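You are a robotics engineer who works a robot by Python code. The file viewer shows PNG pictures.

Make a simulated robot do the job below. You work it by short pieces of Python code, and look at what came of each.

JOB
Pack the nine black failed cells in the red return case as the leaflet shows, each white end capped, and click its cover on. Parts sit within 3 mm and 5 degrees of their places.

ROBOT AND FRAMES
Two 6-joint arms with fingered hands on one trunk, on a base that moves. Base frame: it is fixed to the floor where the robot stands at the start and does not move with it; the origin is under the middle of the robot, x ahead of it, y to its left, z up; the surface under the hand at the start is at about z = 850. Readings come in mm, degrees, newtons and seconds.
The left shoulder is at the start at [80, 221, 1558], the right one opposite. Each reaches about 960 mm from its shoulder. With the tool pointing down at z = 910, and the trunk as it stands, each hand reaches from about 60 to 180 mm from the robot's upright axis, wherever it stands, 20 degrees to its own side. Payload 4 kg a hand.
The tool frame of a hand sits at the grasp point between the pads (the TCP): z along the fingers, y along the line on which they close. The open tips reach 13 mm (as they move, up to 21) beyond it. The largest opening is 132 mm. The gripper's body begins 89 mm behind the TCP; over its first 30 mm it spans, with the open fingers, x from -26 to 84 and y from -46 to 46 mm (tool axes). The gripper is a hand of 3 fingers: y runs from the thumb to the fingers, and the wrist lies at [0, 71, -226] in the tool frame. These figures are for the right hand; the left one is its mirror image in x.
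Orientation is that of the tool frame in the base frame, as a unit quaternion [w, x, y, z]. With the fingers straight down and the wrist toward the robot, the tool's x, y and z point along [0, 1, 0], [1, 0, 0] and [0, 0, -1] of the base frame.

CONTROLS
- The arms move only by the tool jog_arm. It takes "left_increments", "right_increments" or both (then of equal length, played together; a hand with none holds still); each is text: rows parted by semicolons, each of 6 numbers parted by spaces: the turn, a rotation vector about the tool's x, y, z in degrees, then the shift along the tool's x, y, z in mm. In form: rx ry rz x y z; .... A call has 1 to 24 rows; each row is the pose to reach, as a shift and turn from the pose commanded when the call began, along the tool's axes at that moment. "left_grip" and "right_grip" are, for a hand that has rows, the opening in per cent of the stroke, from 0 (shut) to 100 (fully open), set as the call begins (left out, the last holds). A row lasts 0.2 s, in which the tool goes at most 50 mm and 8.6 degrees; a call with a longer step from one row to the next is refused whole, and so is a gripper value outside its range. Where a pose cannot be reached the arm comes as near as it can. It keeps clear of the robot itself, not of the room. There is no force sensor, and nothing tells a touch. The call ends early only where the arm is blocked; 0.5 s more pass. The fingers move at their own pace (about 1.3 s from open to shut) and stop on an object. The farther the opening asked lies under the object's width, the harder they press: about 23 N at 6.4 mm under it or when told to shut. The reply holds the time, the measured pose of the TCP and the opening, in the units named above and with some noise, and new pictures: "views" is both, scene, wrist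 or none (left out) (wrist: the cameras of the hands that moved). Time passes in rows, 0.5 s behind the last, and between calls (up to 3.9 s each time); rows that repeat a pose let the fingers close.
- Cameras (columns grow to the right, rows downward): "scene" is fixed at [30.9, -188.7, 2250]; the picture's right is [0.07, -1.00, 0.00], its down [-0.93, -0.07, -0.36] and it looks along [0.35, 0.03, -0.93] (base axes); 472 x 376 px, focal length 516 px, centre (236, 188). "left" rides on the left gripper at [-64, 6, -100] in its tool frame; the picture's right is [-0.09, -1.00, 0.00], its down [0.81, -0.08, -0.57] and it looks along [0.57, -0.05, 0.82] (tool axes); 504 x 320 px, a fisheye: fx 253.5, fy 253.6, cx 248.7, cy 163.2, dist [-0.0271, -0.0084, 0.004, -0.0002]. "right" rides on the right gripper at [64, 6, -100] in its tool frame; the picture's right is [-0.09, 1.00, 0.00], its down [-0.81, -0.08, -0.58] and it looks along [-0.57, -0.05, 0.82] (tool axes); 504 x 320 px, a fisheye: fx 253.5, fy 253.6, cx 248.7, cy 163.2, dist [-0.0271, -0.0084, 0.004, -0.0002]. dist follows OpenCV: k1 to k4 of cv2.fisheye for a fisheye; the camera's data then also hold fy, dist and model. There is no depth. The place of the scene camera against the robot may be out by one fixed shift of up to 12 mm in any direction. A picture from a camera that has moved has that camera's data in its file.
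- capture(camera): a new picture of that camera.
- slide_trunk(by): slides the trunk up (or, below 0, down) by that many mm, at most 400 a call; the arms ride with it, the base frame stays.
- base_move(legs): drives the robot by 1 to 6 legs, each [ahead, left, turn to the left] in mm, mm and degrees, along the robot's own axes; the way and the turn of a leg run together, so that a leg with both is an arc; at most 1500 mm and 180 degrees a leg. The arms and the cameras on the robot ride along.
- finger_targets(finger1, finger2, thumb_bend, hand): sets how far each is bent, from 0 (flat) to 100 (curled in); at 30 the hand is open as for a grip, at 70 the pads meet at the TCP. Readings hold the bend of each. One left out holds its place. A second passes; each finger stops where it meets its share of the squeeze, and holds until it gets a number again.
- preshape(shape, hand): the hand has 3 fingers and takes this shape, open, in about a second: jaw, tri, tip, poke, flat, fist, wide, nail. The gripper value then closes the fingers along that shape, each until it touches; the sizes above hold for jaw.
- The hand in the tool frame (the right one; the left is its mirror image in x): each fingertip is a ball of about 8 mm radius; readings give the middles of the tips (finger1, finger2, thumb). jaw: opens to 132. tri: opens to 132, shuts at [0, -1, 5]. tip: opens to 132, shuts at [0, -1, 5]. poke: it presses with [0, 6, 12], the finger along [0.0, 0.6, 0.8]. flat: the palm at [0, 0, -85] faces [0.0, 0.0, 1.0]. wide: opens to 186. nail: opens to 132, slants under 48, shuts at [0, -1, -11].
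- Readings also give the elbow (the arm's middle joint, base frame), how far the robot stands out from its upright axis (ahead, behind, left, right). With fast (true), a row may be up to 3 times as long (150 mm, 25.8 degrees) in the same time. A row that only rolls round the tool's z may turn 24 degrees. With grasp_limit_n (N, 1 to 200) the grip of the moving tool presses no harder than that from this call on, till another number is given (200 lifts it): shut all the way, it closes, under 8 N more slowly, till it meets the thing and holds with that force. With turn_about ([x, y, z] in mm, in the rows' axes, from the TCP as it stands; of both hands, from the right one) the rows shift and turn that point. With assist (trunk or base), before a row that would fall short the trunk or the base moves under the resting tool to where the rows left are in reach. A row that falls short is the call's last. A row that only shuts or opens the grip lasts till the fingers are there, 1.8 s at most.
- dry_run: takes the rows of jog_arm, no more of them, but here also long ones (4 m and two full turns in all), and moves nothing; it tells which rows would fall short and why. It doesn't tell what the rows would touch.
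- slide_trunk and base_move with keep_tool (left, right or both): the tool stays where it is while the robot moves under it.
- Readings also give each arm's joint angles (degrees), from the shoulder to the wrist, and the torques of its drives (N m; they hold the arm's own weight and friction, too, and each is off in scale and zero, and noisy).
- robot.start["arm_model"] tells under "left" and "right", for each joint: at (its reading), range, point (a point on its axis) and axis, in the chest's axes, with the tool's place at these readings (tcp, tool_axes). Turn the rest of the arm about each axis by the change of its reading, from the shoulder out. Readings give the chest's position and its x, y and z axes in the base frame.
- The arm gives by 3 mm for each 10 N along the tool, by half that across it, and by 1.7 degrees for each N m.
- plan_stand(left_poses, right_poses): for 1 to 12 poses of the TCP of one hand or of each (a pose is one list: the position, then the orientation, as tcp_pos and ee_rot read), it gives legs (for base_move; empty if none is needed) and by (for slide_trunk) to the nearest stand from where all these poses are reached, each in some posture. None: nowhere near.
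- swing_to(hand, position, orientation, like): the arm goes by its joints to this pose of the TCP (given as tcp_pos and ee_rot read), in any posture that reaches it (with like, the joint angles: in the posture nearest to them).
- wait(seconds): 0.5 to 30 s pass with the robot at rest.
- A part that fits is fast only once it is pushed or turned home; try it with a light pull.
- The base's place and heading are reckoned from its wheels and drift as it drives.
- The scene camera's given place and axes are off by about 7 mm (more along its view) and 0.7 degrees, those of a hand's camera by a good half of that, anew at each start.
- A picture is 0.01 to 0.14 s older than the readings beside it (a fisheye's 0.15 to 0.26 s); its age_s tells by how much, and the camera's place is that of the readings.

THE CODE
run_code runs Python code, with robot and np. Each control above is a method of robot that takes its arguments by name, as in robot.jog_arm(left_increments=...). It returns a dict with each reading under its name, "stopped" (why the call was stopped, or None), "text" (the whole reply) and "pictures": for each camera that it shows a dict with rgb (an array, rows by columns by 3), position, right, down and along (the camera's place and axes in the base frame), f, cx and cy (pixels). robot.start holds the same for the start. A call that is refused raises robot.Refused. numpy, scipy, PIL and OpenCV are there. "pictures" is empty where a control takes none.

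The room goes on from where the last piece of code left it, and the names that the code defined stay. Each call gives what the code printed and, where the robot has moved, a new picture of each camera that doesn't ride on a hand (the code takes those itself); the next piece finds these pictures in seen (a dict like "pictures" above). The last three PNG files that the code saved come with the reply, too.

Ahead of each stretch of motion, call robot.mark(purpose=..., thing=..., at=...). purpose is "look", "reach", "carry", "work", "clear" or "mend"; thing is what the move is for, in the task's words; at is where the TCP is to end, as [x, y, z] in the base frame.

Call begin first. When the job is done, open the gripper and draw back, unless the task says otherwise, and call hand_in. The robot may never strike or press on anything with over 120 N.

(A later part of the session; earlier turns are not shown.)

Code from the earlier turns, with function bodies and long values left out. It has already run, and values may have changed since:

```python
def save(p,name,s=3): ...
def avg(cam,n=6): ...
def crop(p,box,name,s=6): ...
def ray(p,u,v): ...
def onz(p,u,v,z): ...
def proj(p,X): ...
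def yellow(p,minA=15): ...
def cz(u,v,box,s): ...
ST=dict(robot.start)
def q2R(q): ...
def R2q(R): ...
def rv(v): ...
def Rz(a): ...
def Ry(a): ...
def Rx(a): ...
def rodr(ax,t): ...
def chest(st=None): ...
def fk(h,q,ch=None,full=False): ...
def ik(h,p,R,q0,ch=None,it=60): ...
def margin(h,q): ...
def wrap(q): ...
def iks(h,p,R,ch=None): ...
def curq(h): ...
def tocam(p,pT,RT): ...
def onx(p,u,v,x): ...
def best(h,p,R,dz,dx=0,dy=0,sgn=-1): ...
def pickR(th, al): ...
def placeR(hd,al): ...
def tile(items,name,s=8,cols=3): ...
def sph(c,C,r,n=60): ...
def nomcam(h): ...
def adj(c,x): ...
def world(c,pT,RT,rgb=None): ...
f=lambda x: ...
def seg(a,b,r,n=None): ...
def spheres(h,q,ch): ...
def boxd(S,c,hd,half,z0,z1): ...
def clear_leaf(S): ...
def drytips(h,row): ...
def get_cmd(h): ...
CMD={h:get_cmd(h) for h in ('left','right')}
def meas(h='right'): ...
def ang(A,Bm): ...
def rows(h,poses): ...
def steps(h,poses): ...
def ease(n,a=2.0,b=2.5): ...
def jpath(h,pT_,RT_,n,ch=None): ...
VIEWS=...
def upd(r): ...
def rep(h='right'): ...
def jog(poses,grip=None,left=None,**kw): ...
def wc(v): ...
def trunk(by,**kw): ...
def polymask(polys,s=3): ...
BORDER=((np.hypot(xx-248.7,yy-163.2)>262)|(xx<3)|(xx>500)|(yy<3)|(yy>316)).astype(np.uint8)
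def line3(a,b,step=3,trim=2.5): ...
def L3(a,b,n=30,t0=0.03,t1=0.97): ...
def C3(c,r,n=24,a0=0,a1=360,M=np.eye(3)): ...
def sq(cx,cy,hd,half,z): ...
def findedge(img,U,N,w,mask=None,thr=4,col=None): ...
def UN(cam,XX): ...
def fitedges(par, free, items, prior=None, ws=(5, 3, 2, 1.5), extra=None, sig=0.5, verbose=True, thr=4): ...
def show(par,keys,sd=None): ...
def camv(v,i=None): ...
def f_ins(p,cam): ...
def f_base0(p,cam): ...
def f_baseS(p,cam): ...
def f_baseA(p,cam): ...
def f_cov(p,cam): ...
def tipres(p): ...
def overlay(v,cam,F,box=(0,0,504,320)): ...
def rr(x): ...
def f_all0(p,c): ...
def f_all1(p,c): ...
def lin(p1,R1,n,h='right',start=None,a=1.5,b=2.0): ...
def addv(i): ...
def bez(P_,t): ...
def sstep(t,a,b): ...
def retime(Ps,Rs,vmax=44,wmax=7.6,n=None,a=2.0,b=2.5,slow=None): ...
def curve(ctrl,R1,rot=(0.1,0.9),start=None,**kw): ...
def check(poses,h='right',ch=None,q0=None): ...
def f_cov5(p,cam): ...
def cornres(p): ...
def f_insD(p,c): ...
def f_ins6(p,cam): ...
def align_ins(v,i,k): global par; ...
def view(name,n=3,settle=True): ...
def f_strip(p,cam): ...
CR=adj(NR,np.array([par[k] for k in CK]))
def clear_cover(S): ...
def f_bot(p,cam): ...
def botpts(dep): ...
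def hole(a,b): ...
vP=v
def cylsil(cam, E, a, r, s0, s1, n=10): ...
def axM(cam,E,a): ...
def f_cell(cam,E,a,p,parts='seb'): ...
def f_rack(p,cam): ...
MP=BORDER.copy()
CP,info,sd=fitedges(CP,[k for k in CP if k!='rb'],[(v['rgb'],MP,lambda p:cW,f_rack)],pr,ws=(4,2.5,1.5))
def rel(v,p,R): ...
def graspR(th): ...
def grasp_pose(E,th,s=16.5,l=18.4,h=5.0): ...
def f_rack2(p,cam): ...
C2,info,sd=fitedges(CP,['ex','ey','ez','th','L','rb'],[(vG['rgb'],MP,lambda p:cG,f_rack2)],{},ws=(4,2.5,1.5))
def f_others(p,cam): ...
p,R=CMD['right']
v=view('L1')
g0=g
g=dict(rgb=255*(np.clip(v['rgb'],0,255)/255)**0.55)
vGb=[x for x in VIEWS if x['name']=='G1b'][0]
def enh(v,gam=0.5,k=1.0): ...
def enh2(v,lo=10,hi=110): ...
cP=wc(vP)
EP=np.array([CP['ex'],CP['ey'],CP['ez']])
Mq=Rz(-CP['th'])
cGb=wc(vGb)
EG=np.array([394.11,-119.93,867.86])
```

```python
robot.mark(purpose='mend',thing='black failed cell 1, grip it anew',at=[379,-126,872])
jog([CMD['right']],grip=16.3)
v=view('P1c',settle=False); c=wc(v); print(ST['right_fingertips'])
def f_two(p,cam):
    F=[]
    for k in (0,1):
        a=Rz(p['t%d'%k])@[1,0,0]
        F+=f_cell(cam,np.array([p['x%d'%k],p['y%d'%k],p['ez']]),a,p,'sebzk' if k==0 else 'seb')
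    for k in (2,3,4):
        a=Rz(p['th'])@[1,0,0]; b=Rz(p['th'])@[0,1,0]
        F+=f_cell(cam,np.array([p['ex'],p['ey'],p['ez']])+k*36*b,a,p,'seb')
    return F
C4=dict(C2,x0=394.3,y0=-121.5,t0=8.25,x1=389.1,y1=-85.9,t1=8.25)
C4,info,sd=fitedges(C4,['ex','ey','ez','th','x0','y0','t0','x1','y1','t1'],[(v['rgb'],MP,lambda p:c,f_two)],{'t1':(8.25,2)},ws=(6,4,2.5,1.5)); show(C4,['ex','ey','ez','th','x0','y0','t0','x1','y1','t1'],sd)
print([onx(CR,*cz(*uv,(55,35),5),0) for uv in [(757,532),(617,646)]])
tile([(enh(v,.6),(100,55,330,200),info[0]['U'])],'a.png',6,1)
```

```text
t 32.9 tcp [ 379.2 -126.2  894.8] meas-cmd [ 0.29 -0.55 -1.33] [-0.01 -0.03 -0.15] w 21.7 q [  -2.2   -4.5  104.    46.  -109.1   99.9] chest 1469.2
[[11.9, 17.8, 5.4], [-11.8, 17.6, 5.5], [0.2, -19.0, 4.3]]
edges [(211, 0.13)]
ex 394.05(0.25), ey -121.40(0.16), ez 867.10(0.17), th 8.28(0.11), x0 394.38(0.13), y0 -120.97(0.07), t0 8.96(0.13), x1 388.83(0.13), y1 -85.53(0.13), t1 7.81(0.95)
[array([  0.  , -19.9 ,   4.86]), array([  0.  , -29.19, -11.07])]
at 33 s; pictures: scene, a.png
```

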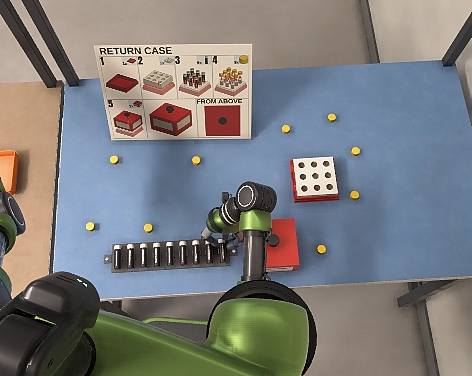

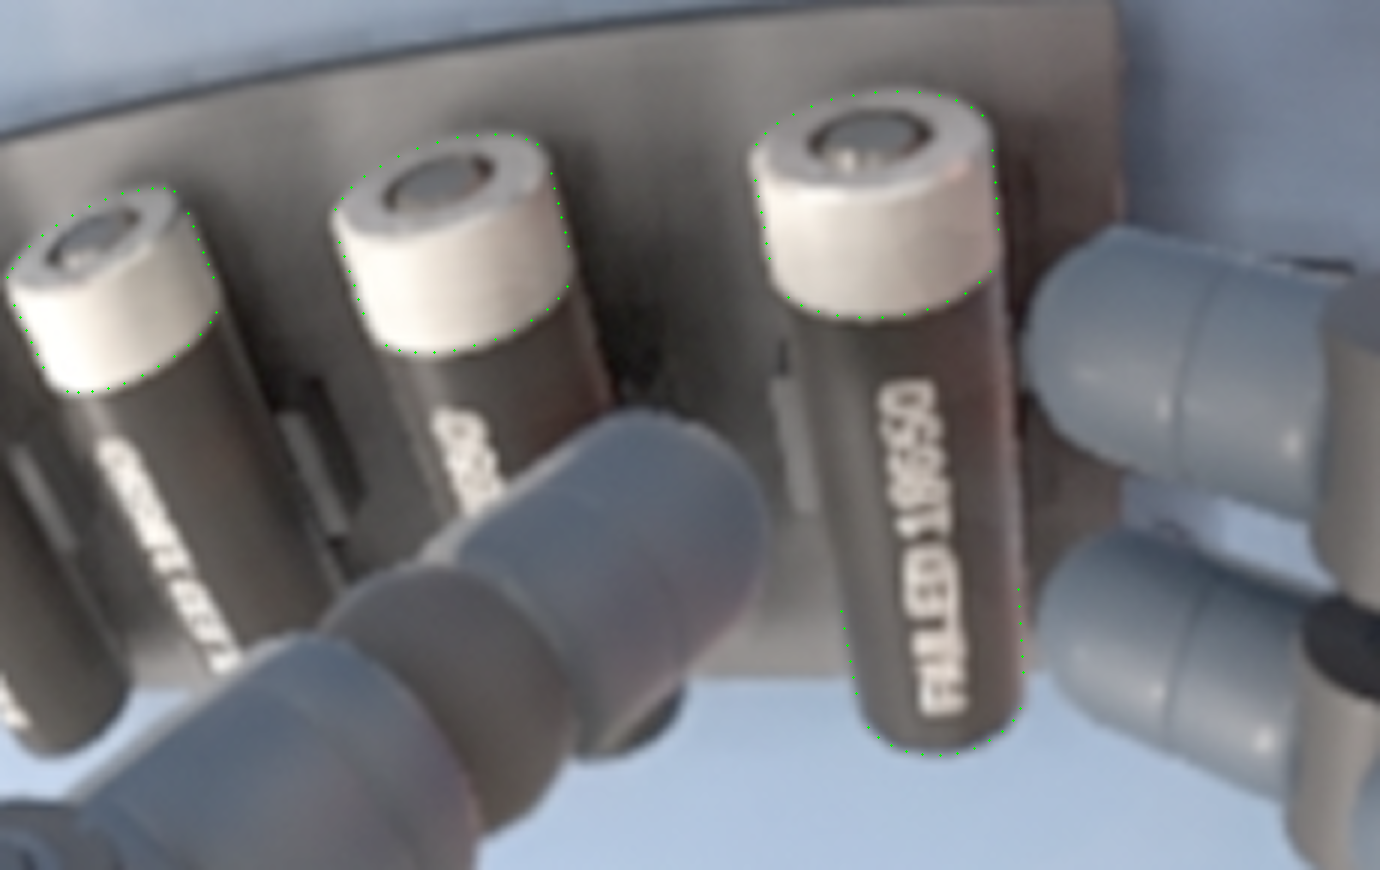

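```python
AL=9; RO=-1.5
MID=np.array([0,-0.65,5.3])
def grasp_pose(E,th,s=16.3,l=0.0,h=-0.9):
    R=graspR(th); T=E+Rz(th)@[-s,l,h]
    return T-R@MID,R
pg,Rg=rel(v,*grasp_pose(np.array([C4['x0'],C4['y0'],C4['ez']]),8.7,l=-0.2))
print(pg-CMD['right'][0])
jog(curve([pg+[0,0,14],pg+[0,0,8],pg],Rg,rot=(0,0.6),vmax=10,a=1,b=2.5))
vG=view('G1c'); c=wc(vG); print(ST['right_joint torques'])
C5,info,sd=fitedges(C4,['ex','ey','ez','x0','y0','t0','x1','y1'],[(vG['rgb'],MP,lambda p:c,f_two)],{},ws=(4,2.5,1.5)); show(C5,['ex','ey','ez','x0','y0','t0','x1','y1'],sd)
E=np.array([C5['x0'],C5['y0'],C5['ez']])
for t in ([0,-19,5.3],[12,17.7,5.3],[-12,17.7,5.3]): print(Rz(-C5['t0'])@(vG['pT']+vG['RT']@t-E))
r=jog([CMD['right']],grip=0,grasp_limit_n=12); 
v=view('H1c'); rep(); print(ST['right_fingertips'],ST['right_bend'],ST['right_joint torques'])
tile([(enh(vG,.55),(180,75,330,215),None),(enh(v,.55),(180,75,330,215),None)],'a.png',5,2)
```

```text
[ -0.01   2.19 -23.35]
t 34.5 tcp [ 379.1 -124.3  873.7] meas-cmd [ 0.2  -0.84  0.92] [-0.    0.04 -0.1 ] w 20.8 q [  -6.4   -5.7  103.1   39.5 -104.2   98.6] chest 1469.2
[-1.95, 8.6, -2.55, 5.25, 1.14, -0.34, -0.04]
edges [(207, 0.14)]
ex 394.31(0.12), ey -121.92(0.14), ez 867.68(0.13), x0 394.61(0.11), y0 -121.59(0.06), t0 8.89(0.12), x1 389.08(0.12), y1 -85.47(0.09)
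[-16.09  18.2    0.2 ]
[ -4.33 -18.56  -0.74]
[-28.03 -18.41   3.05]
t 36.1 tcp [ 379.  -124.   873.5] meas-cmd [ 0.1  -0.54  0.72] [-0.12  0.15  0.02] w 14.3 q [  -6.5   -5.7  103.1   39.4 -104.2   98.7] chest 1469.2
t 36.6 tcp [ 379.  -124.   873.5] meas-cmd [ 0.1  -0.54  0.72] [-0.12  0.15  0.02] w 14.3 q [  -6.5   -5.7  103.1   39.4 -104.2   98.7] chest 1469.2
[[12.4, 15.0, 4.9], [-12.5, 14.4, 4.9], [-0.5, -13.7, 3.0]] [66.0, 66.0, 66.0] [-1.43, 9.0, -2.24, 6.19, 0.98, -0.19, -0.12]
at 37 s; pictures: scene, a.png
```

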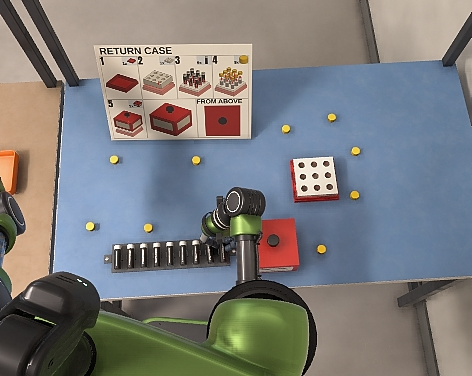

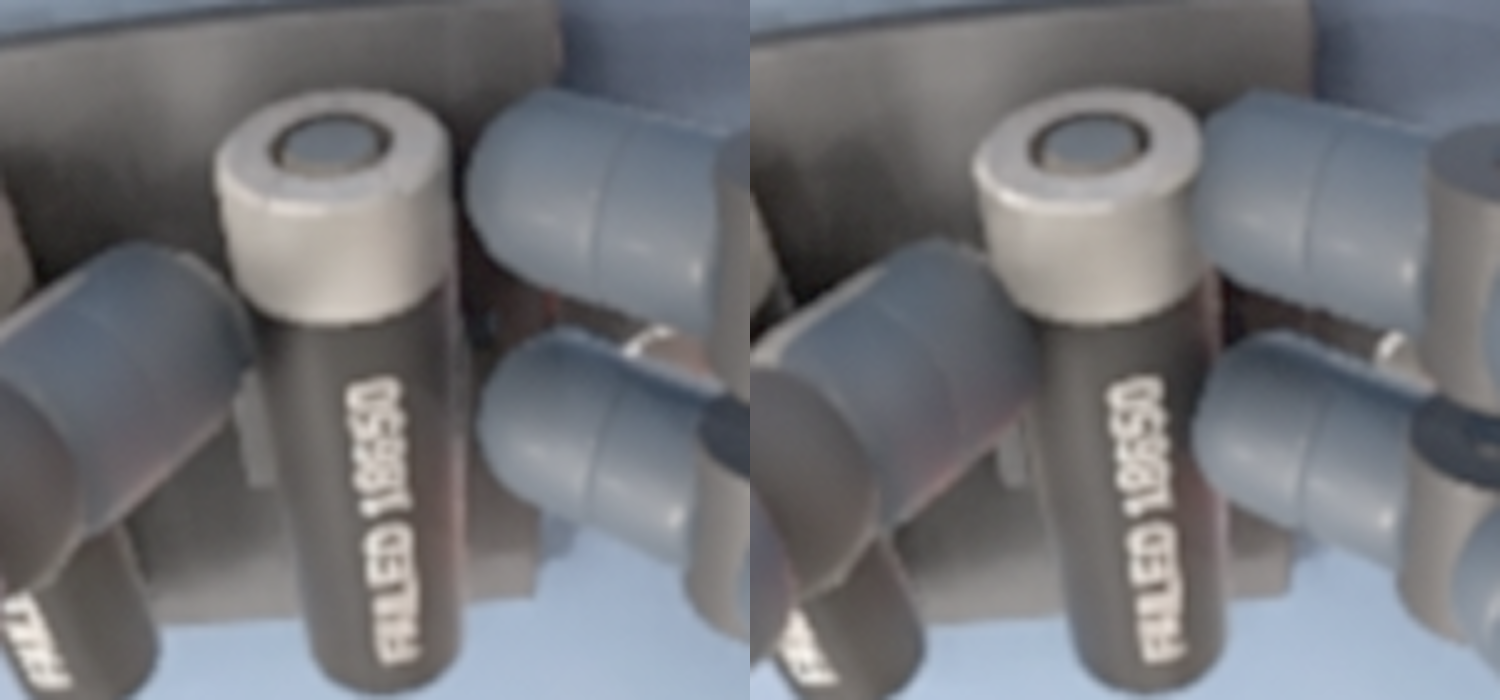

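```python
robot.mark(purpose='carry',thing='black failed cell 1',at=[627,-333,915])
p,R=CMD['right']
jog([(p+[0,0,2.5],R),(p+[0,0,6],R),(p+[0,0,11],R),(p+[0,0,15],R)])
g0=enh(v,.55); v=view('L1c'); rep(); print(ST['right_fingertips'],ST['right_bend'],ST['right_joint torques'])
tile([(g0,(180,75,330,215),None),(enh(v,.55),(180,75,330,215),None)],'a.png',5,2)
```

```text
t 38.0 tcp [ 378.9 -124.   887.4] meas-cmd [-0.   -0.54 -0.38] [-0.11  0.03  0.02] w 3.6 q [  -6.4   -5.7  105.6   39.9 -106.1  100.2] chest 1469.2
t 38.5 tcp [ 379.1 -124.2  887.3] meas-cmd [ 0.2  -0.74 -0.48] [-0.11  0.03  0.02] w 0.2 q [  -6.4   -5.7  105.5   39.9 -106.1  100.2] chest 1469.2
[[12.7, 4.6, 4.7], [-12.2, 4.5, 3.7], [-0.5, -3.9, 3.3]] [71.0, 72.0, 71.0] [-0.81, 10.3, -1.92, 6.56, 0.69, -0.25, -0.05]
at 39 s; pictures: scene, a.png
```

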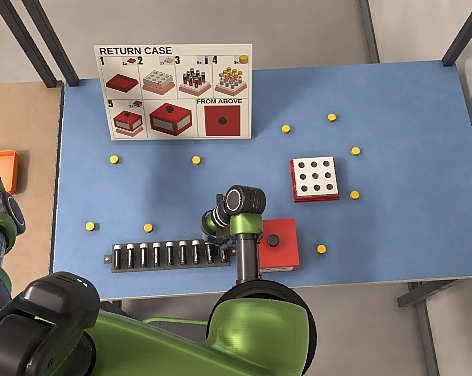

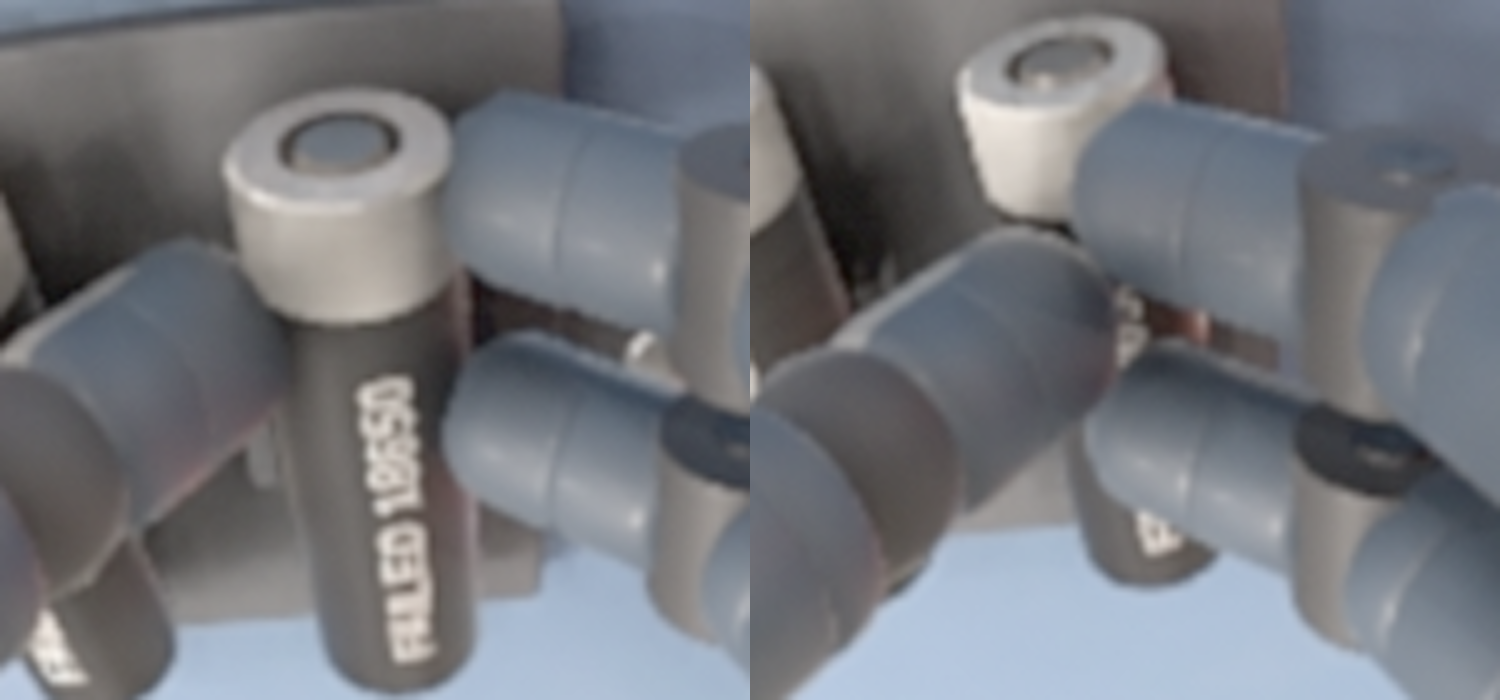

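```python
robot.mark(purpose='mend',thing='black failed cell 1, grip it at its widest',at=[379,-136,871])
def fing(f,t,f2=None):
    r=robot.finger_targets(finger1=f,finger2=f if f2 is None else f2,thumb_bend=t,hand='right'); upd(r)
    print('t %.1f'%ST['t'],'bend',ST['right_bend'],'tips',ST['right_fingertips'],'w',ST['right_grip_width']); return r
r=fing(69,55)
v=view('P1d'); c=wc(v); print(ST['right_fingertips'])
tile([(enh(v,.6),(130,60,400,215),np.vstack([proj(CR,sph(CR,C,7.5,40)) for C in v['tips']]))],'a.png',5,1)
```

```text
t 40.0 bend [69.0, 69.0, 57.0] tips [[11.1, 9.7, 5.0], [-12.5, 9.7, 4.8], [-0.2, -30.0, 3.8]] w 26.6
[[11.1, 9.7, 5.0], [-12.5, 9.7, 4.8], [-0.1, -42.9, 5.6]]
at 41 s; pictures: scene, a.png
```

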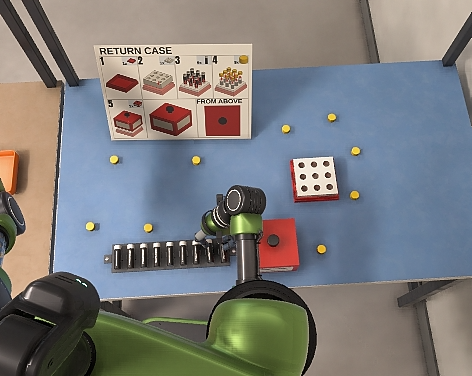

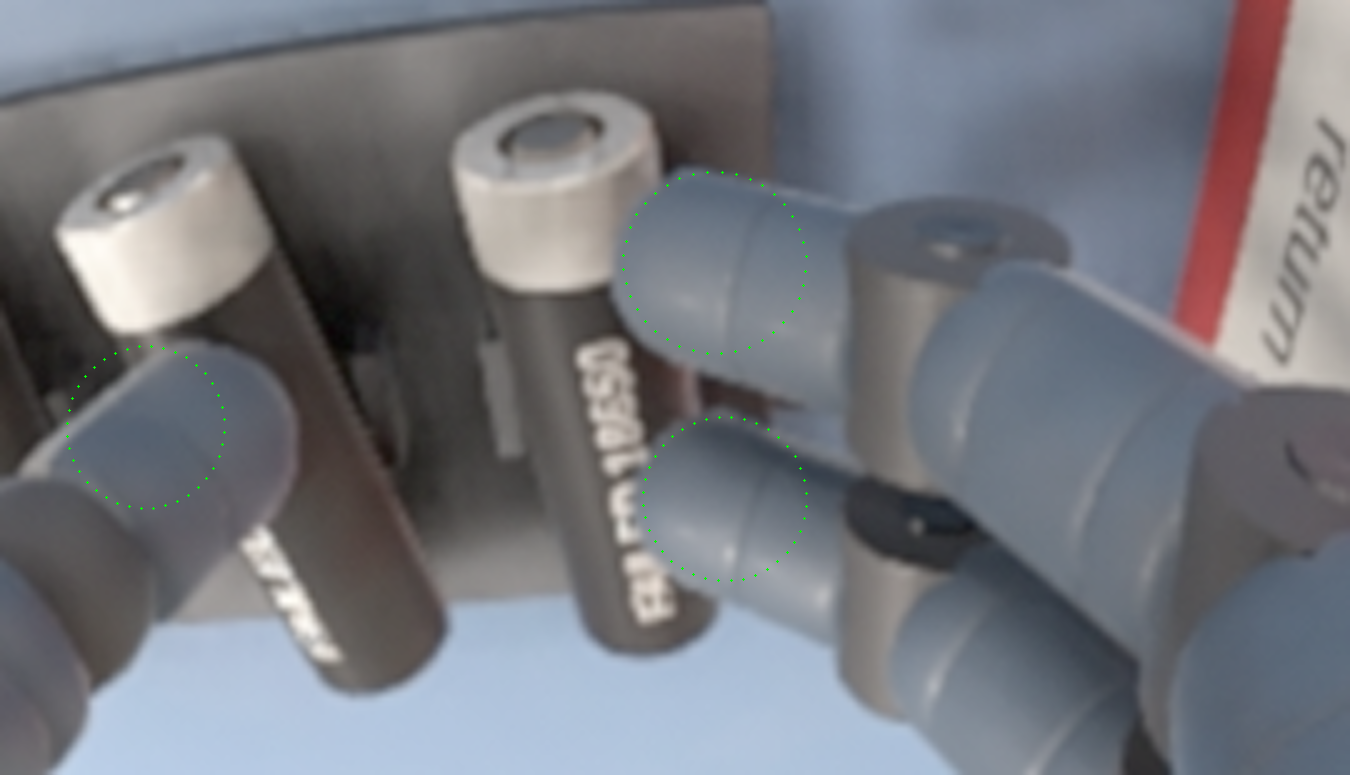

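```python
v=view('P1e'); c=wc(v); print(ST['right_fingertips'],ST['right_bend'],ST['right_grip_width']); rep()
tile([(enh(v,.6),(100,60,400,235),np.vstack([proj(CR,sph(CR,C,7.5,40)) for C in v['tips']]))],'a.png',5,1)
```

```text
[[11.1, 9.7, 5.0], [-12.5, 9.7, 4.8], [0.3, -33.9, 4.6]] [69.0, 69.0, 55.0] 30.3
t 41.0 tcp [ 378.7 -122.5  888.7] meas-cmd [-0.2   0.96  0.92] [0.12 0.05 0.  ] w 30.3 q [  -6.4   -5.7  105.6   40.  -106.1  100.3] chest 1469.2
at 41 s; pictures: scene, a.png
```

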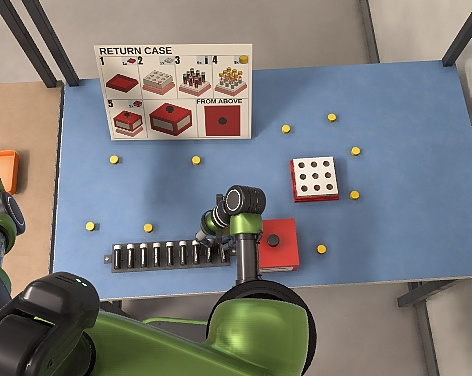

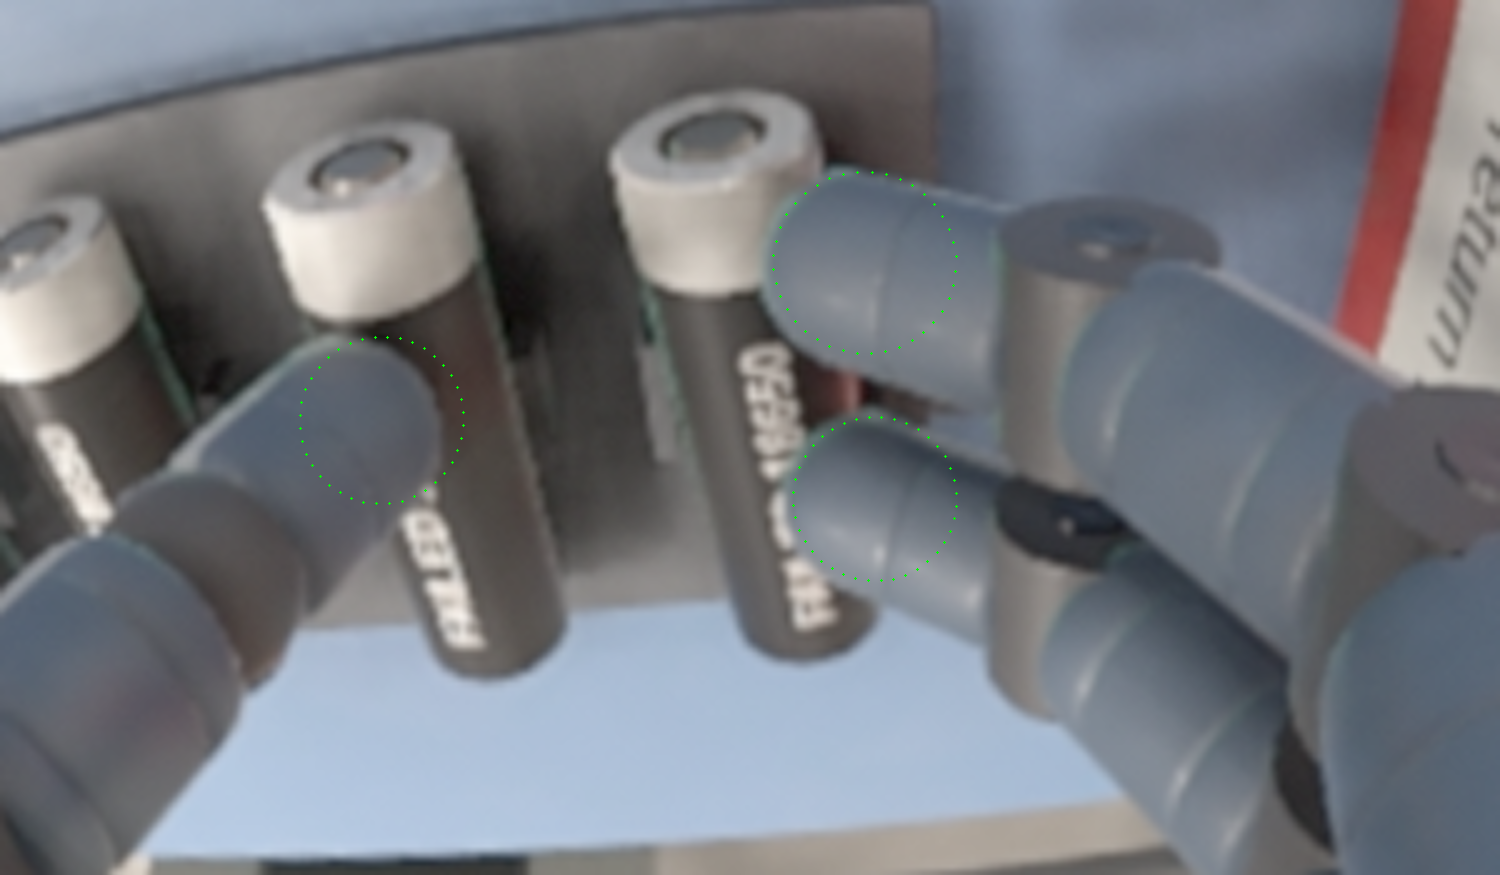

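```python
def f_two(p,cam):
    F=[]
    for k in (0,1):
        a=Rz(p['t%d'%k])@[1,0,0]
        F+=f_cell(cam,np.array([p['x%d'%k],p['y%d'%k],p['ez']]),a,p,'sebz')
    for k in (2,3,4):
        a=Rz(p['th'])@[1,0,0]; b=Rz(p['th'])@[0,1,0]
        F+=f_cell(cam,np.array([p['ex'],p['ey'],p['ez']])+k*36*b,a,p,'seb')
    return F
KS=['ex','ey','ez','x0','y0','t0','x1','y1','t1']
for vv in VIEWS[-3:]:
    c=wc(vv)
    C6,info,sd=fitedges(C5,KS,[(vv['rgb'],MP,lambda p:c,f_two)],{},ws=(7,4,2.5,1.5)); show(C6,KS)
    E=np.array([C6['x1'],C6['y1'],C6['ez']])
    print(vv['name'],'tcp-ez',vv['pT'][2]-C6['ez'],'cmd-ez',vv['cmd'][0][2]-867.1,'tcp y rel',vv['pT'][1]-C6['ey'],'thumb rel cell2',Rz(-C6['t1'])@(vv['pT']+vv['RT']@[0,-35.5,5.3]-E))
print(ST['right_joint torques'])
print([onx(CR,*cz(*uv,(100,60),5),0) for uv in [(360,418),(235,530)]],[onx(CR,*cz(*uv,(100,60),5),12) for uv in [(855,262),(990,310)]],onx(CR,*cz(1105,236,(100,60),5),20.5))
```

```text
edges [(195, 0.13)]
ex 394.24, ey -122.04, ez 866.84, x0 394.13, y0 -119.79, t0 13.44, x1 389.15, y1 -84.08, t1 13.83
L1c tcp-ez 20.46179694134662 cmd-ez 20.6846359883034 tcp y rel -2.1639474375623706 thumb rel cell2 [-17.13  -1.28  14.24]
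edges [(176, 0.17)]
ex 392.90, ey -119.19, ez 864.28, x0 393.64, y0 -121.59, t0 8.99, x1 385.40, y1 -84.46, t1 12.59
P1d tcp-ez 22.317794376790744 cmd-ez 20.6846359883034 tcp y rel -2.909253047283272 thumb rel cell2 [-13.08   0.03  16.24]
edges [(194, 0.15)]
ex 393.74, ey -120.26, ez 868.38, x0 394.52, y0 -121.68, t0 10.07, x1 390.50, y1 -86.10, t1 8.22
P1e tcp-ez 20.323622299183057 cmd-ez 20.6846359883034 tcp y rel -2.2388024913488778 thumb rel cell2 [-18.11   1.01  14.24]
[-0.2, 9.62, -2.71, 6.25, 0.21, -0.36, -0.07]
[array([  0.  , -36.39,   5.86]), array([  0.  , -43.48, -10.57])] [array([12.  ,  8.82,  3.18]), array([12.  , 18.09, -6.91])] [ 20.5   24.85 -13.52]
at 41 s; pictures: none, as the robot has not moved
```

```python
v=VIEWS[-1]
E0=np.array([C6['x0'],C6['y0'],C6['ez']])
AL=9; RO=2
R=graspR(9.0); TH_=np.array([0,-36.0,5.5])
T=E0+Rz(9.5)@[-16.3,17.6,13]
pg,Rg=rel(v,T-R@TH_,R); p,R0_=CMD['right']; print(pg-p)
jog(curve([p+[0,0,4],(p+pg)/2+[0,0,4],pg],Rg,vmax=10,a=1,b=1.5))
fing(74,55)
v=view('P1f'); c=wc(v); print(ST['right_fingertips'],ST['right_bend'],ST['right_grip_width'])
C6,info,sd=fitedges(C6,KS,[(v['rgb'],MP,lambda p:c,f_two)],{},ws=(4,2.5,1.5)); show(C6,KS)
tile([(enh(v,.6),(100,60,400,235),np.vstack([proj(CR,sph(CR,C,7.5,40)) for C in v['tips']]))],'a.png',5,1)
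```

```text
[  3.35 -20.1   -3.15]
t 42.3 tcp [ 383.1 -143.7  883.7] meas-cmd [ 0.85 -0.14 -0.93] [-0.15  0.08 -0.16] w 30.0 q [  -1.    -5.3  103.9   42.7 -108.4   95.7] chest 1469.2
t 43.1 bend [74.0, 74.0, 55.0] tips [[12.3, 1.2, 0.2], [-12.4, 0.9, 1.2], [0.3, -33.9, 4.6]] w 21.7
[[12.3, 1.2, 0.2], [-12.4, 0.9, 1.2], [0.3, -33.9, 4.6]] [74.0, 74.0, 55.0] 21.7
edges [(195, 0.17)]
ex 394.84, ey -121.88, ez 866.87, x0 394.68, y0 -119.56, t0 13.48, x1 390.28, y1 -85.89, t1 5.78
at 44 s; pictures: scene, a.png
```

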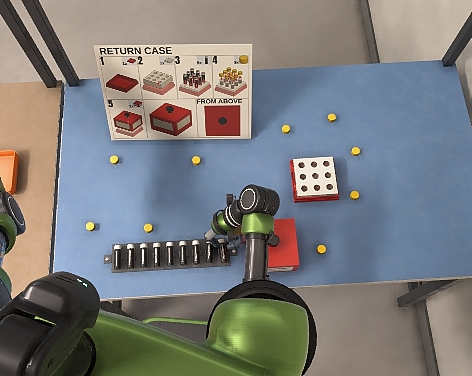

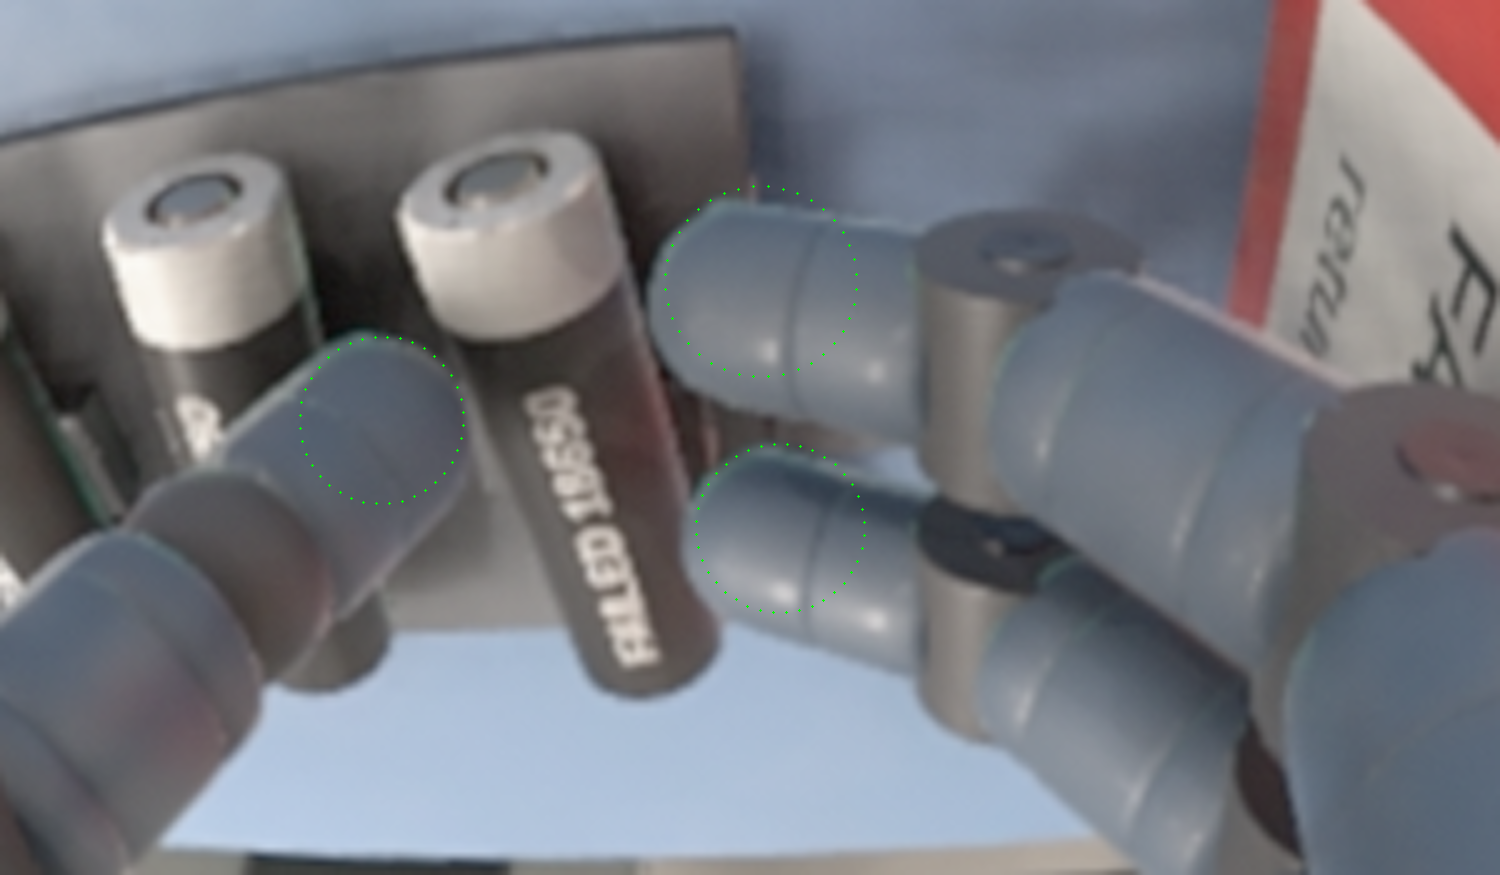

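```python
robot.mark(purpose='mend',thing='black failed cell 1, slide it out between the chocks',at=[403,-121,875])
TH=8.27; AV=Rz(TH)@[1,0,0]; BV=Rz(TH)@[0,1,0]
AL=8; RO=0
E0=np.array([C6['ex'],C6['ey'],C6['ez']])
pg,Rg=rel(v,*grasp_pose(E0,TH,s=16.3,l=0,h=1.5)); p,R0_=CMD['right']; print(pg-p)
path=curve([p+[0,4,3],pg+[0,0,15],pg+[0,0,14],pg+[0,0,12]],Rg,vmax=10,a=1,b=1)
path+=[(pg+[0,0,z],Rg) for z in (9,5,1.5,0)]
jog(path,grip=16.3)
jog([CMD['right']],grip=0,grasp_limit_n=4)
print(ST['right_fingertips'])
vG=view('G1g',settle=False)
jog(lin(pg+24*AV,Rg,4))
v=view('D1g'); print(ST['right_fingertips'],ST['right_joint torques'])
tile([(enh(vG,.55),(180,75,330,215),None),(enh(v,.55),(180,75,330,215),None)],'a.png',5,2)
```

```text
[-3.67 18.93 -9.98]
t 45.5 tcp [ 378.5 -125.   875.1] meas-cmd [-0.09 -0.37  0.45] [0.32 0.27 0.04] w 21.3 q [  -4.8   -6.6  104.    41.4 -104.1   97.3] chest 1469.2
t 46.5 tcp [ 378.7 -124.1  874.6] meas-cmd [ 0.11  0.53 -0.05] [0.32 0.27 0.04] w 12.3 q [  -4.7   -6.6  103.9   41.4 -104.    97.2] chest 1469.2
[[12.7, 13.9, 5.2], [-11.2, 13.6, 5.1], [0.7, -16.0, 4.5]]
t 47.7 tcp [ 401.2 -121.2  873.5] meas-cmd [-1.14 -0.03 -1.15] [0.31 0.39 0.04] w 12.0 q [  -5.    -2.9  100.2   41.4 -103.9   97.4] chest 1469.2
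[[12.7, 13.9, 5.2], [-11.2, 13.6, 5.1], [1.1, -14.9, 3.3]] [-0.5, 10.54, -2.35, 6.37, 0.54, -0.06, -0.24]
at 48 s; pictures: scene, a.png
```

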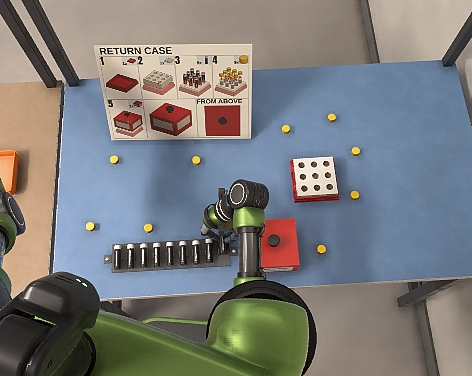

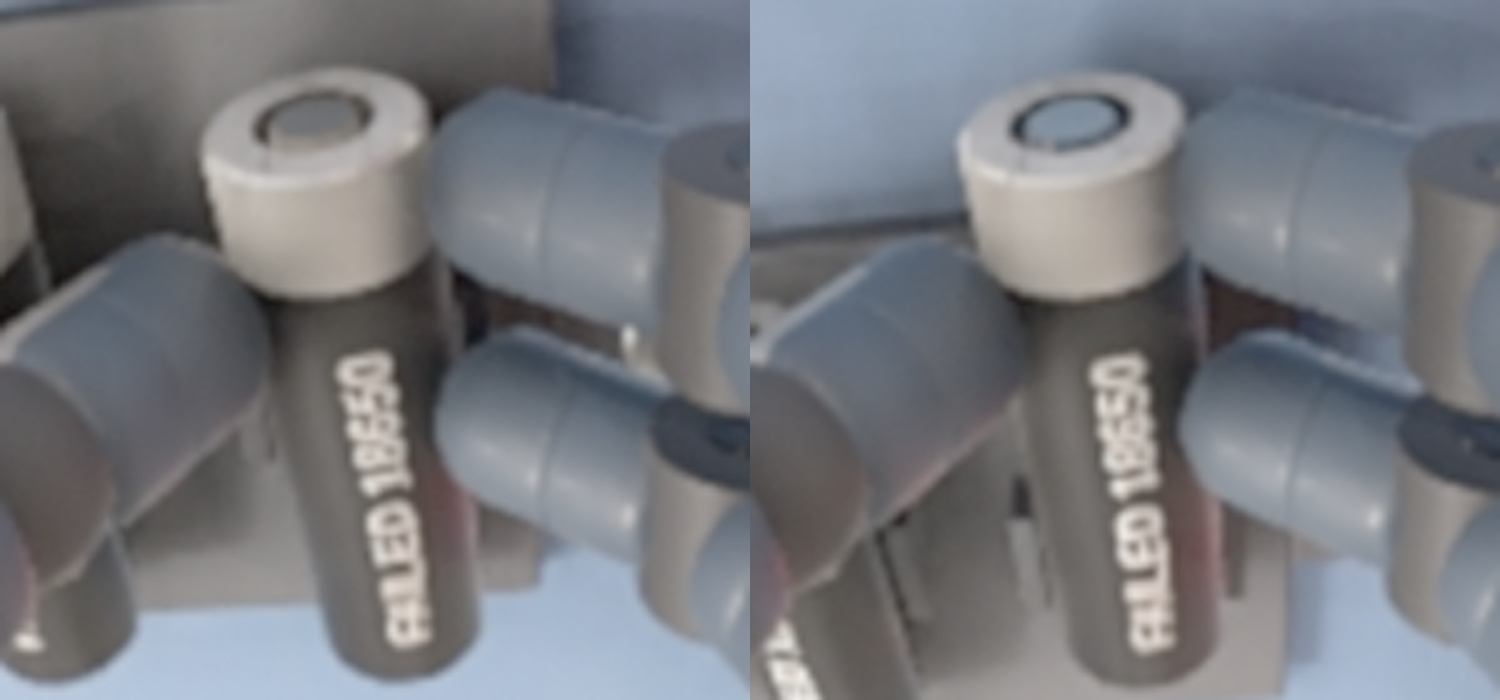

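```python
print('plate edge',[Mq@(onz(cP,*cz(*uv,(0,0),3),EP[2]-9.15)-EP) for uv in [(832,120),(600,141),(835,433)]])
c=wc(v)
def f_rest(k0):
    def f(p,cam):
        a=Rz(p['th'])@[1,0,0]; b=Rz(p['th'])@[0,1,0]; F=[]
        for k in range(k0,min(9,k0+4)): F+=f_cell(cam,np.array([p['ex'],p['ey'],p['ez']])+k*36*b,a,p,'seb')
        return F
    return f
C7,info,sd=fitedges(C6,['ex','ey','ez'],[(v['rgb'],MP,lambda p:c,f_rest(2))],{},ws=(4,2.5,1.5)); show(C7,['ex','ey','ez'],sd)
E0=np.array([C7['ex'],C7['ey'],C7['ez']])
print(Rz(-TH)@(v['pT']+v['RT']@MID-E0))
```

```text
plate edge [array([  7.93, -19.02,  -9.15]), array([ 7.91, 22.89, -9.15]), array([-70.17, -18.97,  -9.15])]
edges [(142, 0.2)]
ex 394.07(0.18), ey -121.27(0.19), ez 866.60(0.17)
[ 6.61 -0.29  1.66]
at 48 s; pictures: none, as the robot has not moved
```

```python
robot.mark(purpose='mend',thing='black failed cell 1, grip it at its widest',at=[403,-121,869])
p,R=CMD['right']; RO=1.5
R1=Rz(TH)@Rx(1.5)@Rz(-TH)@R
p1=p+R@MID-R1@MID+[0,0,-5.25]+0.8*AV
jog([(p,R),((p+p1)/2,R1),(p1,R1)],grip=16.3)
vG=view('G1h')
jog([CMD['right']],grip=0,grasp_limit_n=6)
vH=view('H1h'); print(ST['right_fingertips'],ST['right_joint torques'])
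jog([(p1+[0,0,z],R1) for z in (2,4,6)])
v=view('L1h'); rep(); print(ST['right_fingertips'],ST['right_joint torques'])
tile([(enh(x,.55),(190,75,310,215),None) for x in (vG,vH,v)],'a.png',4,3)
```

```text
t 49.8 tcp [ 403.8 -120.9  868.3] meas-cmd [ 0.65  0.29 -1.08] [-0.02  0.14  0.07] w 19.9 q [  -4.3   -2.6   98.8   42.4 -103.5   96.2] chest 1469.3
t 51.2 tcp [ 404.1 -120.6  867.9] meas-cmd [ 0.95  0.59 -1.48] [-0.03  0.26  0.08] w 14.1 q [  -4.2   -2.6   98.7   42.5 -103.4   96.1] chest 1469.1
[[12.4, 14.0, 5.0], [-12.4, 14.4, 4.9], [0.5, -17.5, 4.6]] [-0.43, 10.18, -2.69, 5.64, 0.27, -0.37, -0.11]
t 52.6 tcp [ 403.3 -121.2  873.2] meas-cmd [ 0.15 -0.01 -2.18] [-0.26  0.24  0.09] w 14.1 q [  -4.2   -2.8   99.7   42.5 -104.1   96.7] chest 1469.2
t 53.1 tcp [ 403.3 -121.2  873.2] meas-cmd [ 0.15 -0.01 -2.18] [-0.26  0.24  0.09] w 14.1 q [  -4.2   -2.8   99.7   42.5 -104.1   96.7] chest 1469.2
[[12.4, 14.0, 5.0], [-12.4, 14.4, 4.9], [-0.3, -15.9, 4.1]] [-0.39, 11.49, -2.75, 6.44, 0.73, -0.24, -0.11]
at 53 s; pictures: scene, a.png
```

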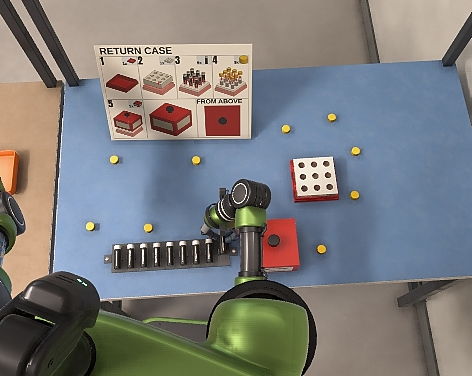

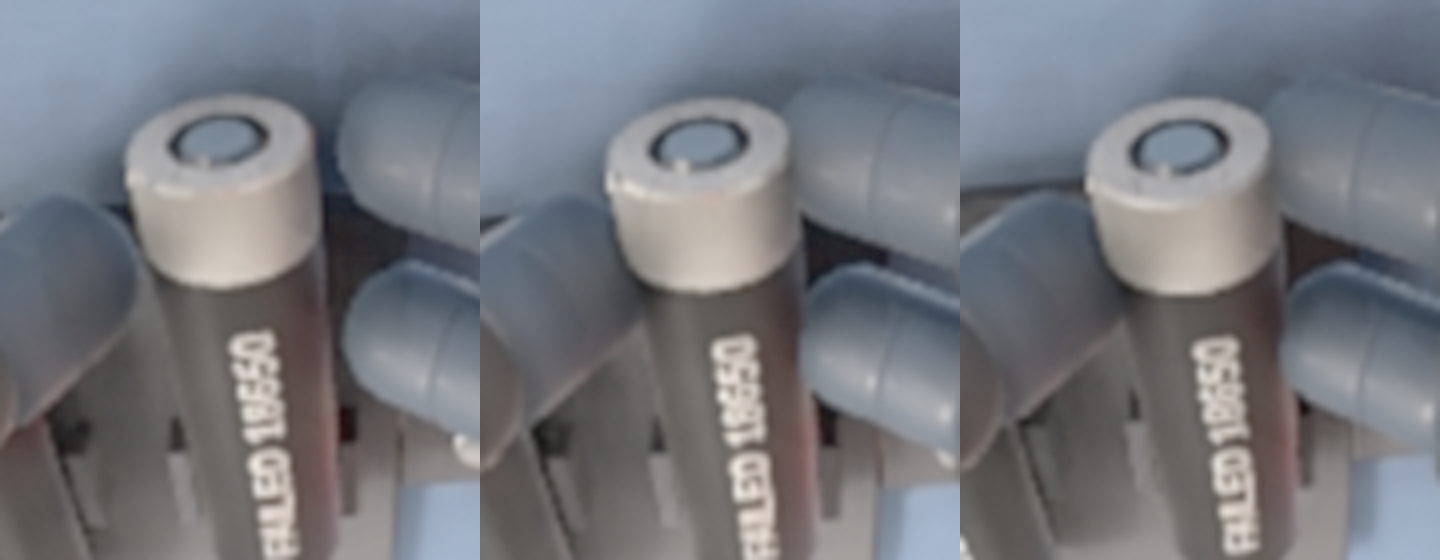

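```python
upd(robot.wait(seconds=2.0)); v2=view('L1i',settle=False)
CELL=dict(rw=9.3,rb=8.78,lb=10.27,L=63.45)
def cell_tool(p):
    a=Rz(p['ay'])@Ry(p['ap'])@np.array([1.,0,0])
    return np.array([p['X'],p['Y'],p['Z']]),a
def f_hand(p,cam):
    E,a=cell_tool(p); M=axM(cam,E,a)
    F=[C3(E,p['rw'],20,110,270,M),C3(E-p['lb']*a,p['rw'],14,-60,60,M),C3(E-p['L']*a,p['rb'],16,-75,75,M)]
    F+=cylsil(cam,E,a,p['rb'],-p['L']+2,-p['L']+20,10)
    return F
def fit_hand(v,p0,pr=None,ws=(6,3,1.5),free=('X','Y','Z','ay','ap'),verbose=True):
    p,info,sd=fitedges(p0,list(free),[(v['rgb'],BORDER,lambda p:CR,f_hand)],pr or {},ws=ws,verbose=False)
    E,a=cell_tool(p); 
    if verbose: print(v['name'],end=' '); show(p,free,sd); print('    bottom',E-65*a,'n',info[0]['ok'].sum(),'med %.2f'%np.median(np.abs(info[0]['r'][info[0]['ok']])))
    return p,info
H0=dict(CELL,X=16.3,Y=-1,Z=-1,ay=0,ap=8)
res=[fit_hand(x,H0) for x in (vG,vH,v,v2)]
tile([(enh(x,.55),(200,85,300,235),r[1][0]['U']) for x,r in zip((vH,v,v2),res[1:])],'a.png',5,3)
```

```text
G1h X 14.72(0.16), Y -1.47(0.11), Z 0.52(0.31), ay -1.96(0.16), ap 7.66(0.22)
    bottom [-49.66   0.74   9.18] n 69 med 0.30
H1h X 14.47(0.16), Y -1.47(0.12), Z 0.08(0.32), ay -1.31(0.17), ap 7.83(0.19)
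    bottom [-49.91   0.01   8.94] n 69 med 0.26
L1h X 14.28(0.17), Y -1.37(0.12), Z -0.20(0.33), ay -1.52(0.16), ap 9.99(0.20)
    bottom [-49.71   0.33  11.07] n 70 med 0.28
L1i X 14.45(0.16), Y -1.49(0.11), Z -0.26(0.32), ay -1.32(0.14), ap 8.64(0.19)
    bottom [-49.8   -0.01   9.51] n 70 med 0.14
at 55 s; pictures: scene, a.png
```

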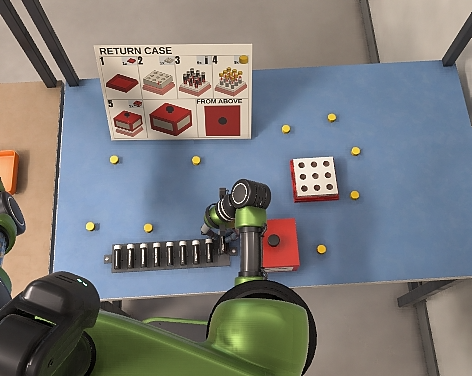

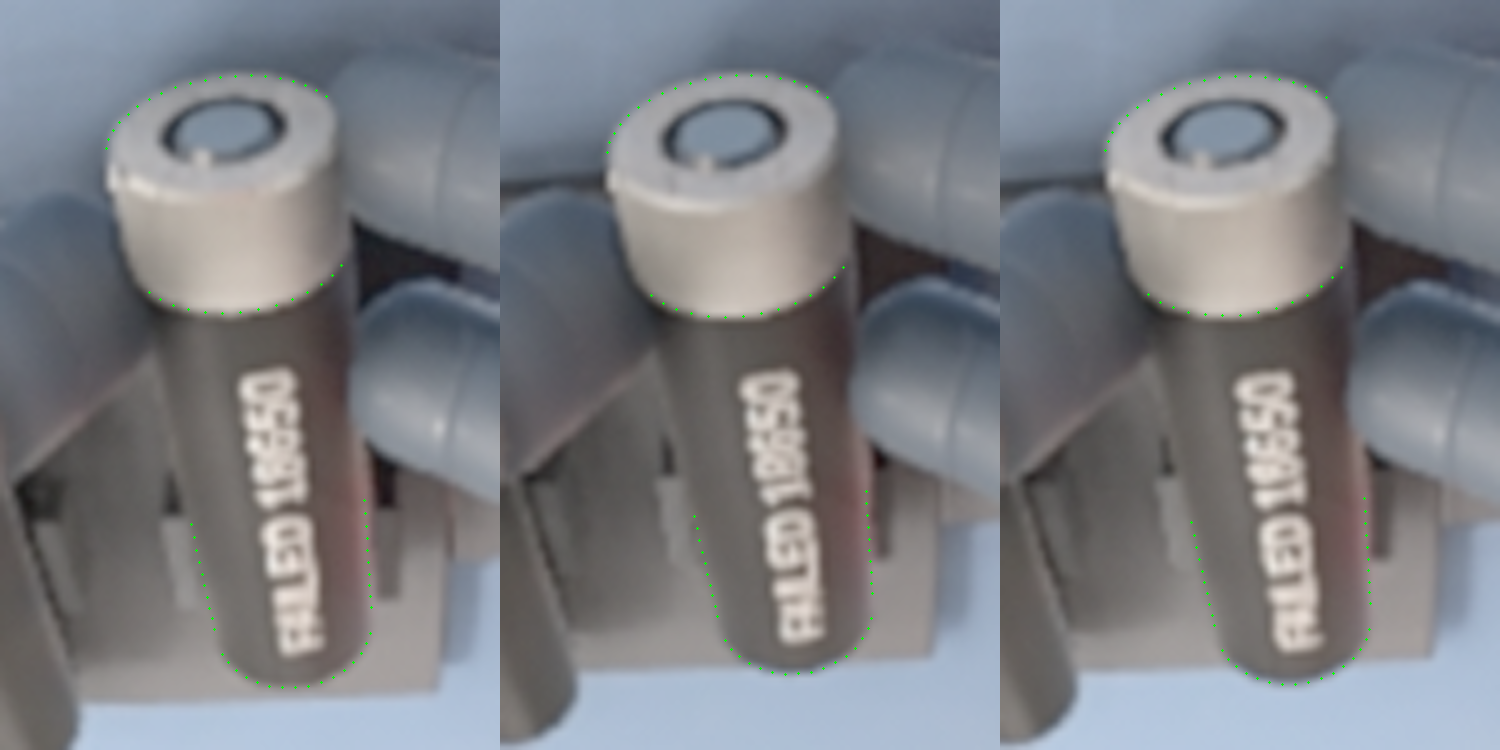

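```python
HAND=np.vstack([seg([x,17,3],[x,33,-15],9) for x in (12,-12)]+[seg([x,33,-15],[x,44,-46],10) for x in (12,-12)]+[seg([x,44,-46],[x,36,-100],11) for x in (12,-12)]+[seg([0,-17,3],[0,-31,-16],9),seg([0,-31,-16],[0,-48,-45],11),seg([0,-48,-45],[0,-36,-100],13),
  seg([0,-20,-112],[0,20,-112],30),seg([0,0,-141],[0,71,-226],36),seg([66,6,-102],[30,6,-112],24),[[0,71,-226,57]],seg([8,0,0],[-43,0,9],11)])
def upR(a,hd):
    z=np.array([0,0,1.]); f=z-a*(a@z); f/=np.linalg.norm(f)
    A=np.c_[f,np.cross(a,f),a]
    return Rz(hd)@A.T
Hc=res[-1][0]; Ec,ac=cell_tool(Hc)
def hover_pose(Hc,ab,hd,gap):
    E,a=cell_tool(Hc); R=upR(a,hd)
    return hole(*ab)+[0,0,gap]-R@(E-65*a),R
ph,Rh=hover_pose(Hc,(1,1),24,16); print(ph)
def carry_path(ph,Rh,start=None,**kw):
    p0,_=start or CMD['right']
    return curve([p0+[0,0,50],p0+[25,0,120],np.array([500,p0[1]*0.6-60,1020.]),np.array([ph[0]-30,ph[1]+40,1020]),ph+[0,0,50],ph],Rh,rot=(0.1,0.85),start=start,**kw)
path=carry_path(ph,Rh); o,q=check(path); print(o,q,steps('right',path))
```

```text
[ 626.06 -333.26  957.55]
[[ 403.62 -121.21  886.13    9.85    0.     13.78  243.19   22.  ]
 [ 410.47 -122.17  917.54    6.21    0.     23.49  253.94   53.17]
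 [ 425.65 -127.11  946.59    5.65    0.     33.33  268.63   77.49]
 [ 439.9  -134.07  963.17    7.14    0.01   37.92  278.56   88.73]
 [ 453.9  -142.59  975.04    9.3     0.01   39.23  271.57   95.42]
 [ 467.98 -152.59  984.2    11.76    0.01   33.35  264.6    99.69]
 [ 482.26 -164.01  991.46   14.23    0.01   31.37  257.4   102.45]
 [ 496.82 -176.84  997.23   16.48    0.01   38.47  249.49  104.16]
 [ 511.69 -191.11 1001.71   18.31    0.01   51.08  240.93  105.1 ]
 [ 526.95 -206.89 1004.98   19.59    0.01   65.55  232.42  105.43]
 [ 542.69 -224.28 1007.06   20.24    0.02   81.31  222.18  105.17]
 [ 559.08 -243.56 1007.77   20.24    0.02   87.28  207.79  104.21]
 [ 576.46 -265.24 1006.67   19.57    0.     83.92  195.33  102.1 ]
 [ 595.81 -290.81 1002.25   18.22    0.     74.81  186.01   97.34]
 [ 617.84 -321.6   987.37   16.75    0.     70.33  182.17   82.51]
 [ 625.63 -332.68  966.12   16.87    0.01   64.62  178.16   61.27]
 [ 626.06 -333.26  957.55   17.11    0.     60.32  175.46   52.7 ]] [ 35.68  16.02  58.03  81.68 -97.89 -10.37] (np.float64(40.681306086630734), np.float64(7.355208254192336))
at 55 s; pictures: none, as the robot has not moved
```

```python
print(robot.dry_run(right_increments=rows('right',path))['text'][:150])
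robot.mark(purpose='carry',thing='black failed cell 1',at=[626,-333,915])
jog(path)
v=view('V1'); print(ST['right_fingertips']); save(v,'a.png')
Hc1,info=fit_hand(v,Hc)
```

```text
every row is in reach
right fingertips at the last pose, as now bent (base frame): [[639.0, -344.0, 967.0], [635.0, -345.0, 943.0], [623.0, -316.0, 95
t 59.5 tcp [ 627.2 -335.5  956.7] meas-cmd [ 1.14 -2.24 -0.85] [-0.11  0.26  0.09] w 14.2 q [ 36.2  15.5  59.4  81.5 -98.5  -9.6] chest 1469.2
[[12.4, 14.0, 5.0], [-12.4, 14.4, 4.9], [0.3, -16.1, 4.6]]
V1 X 14.42(0.16), Y -1.47(0.11), Z -0.41(0.31), ay -1.29(0.13), ap 9.54(0.20)
    bottom [-49.67  -0.03  10.36] n 69 med 0.13
at 60 s; pictures: scene, a.png
```

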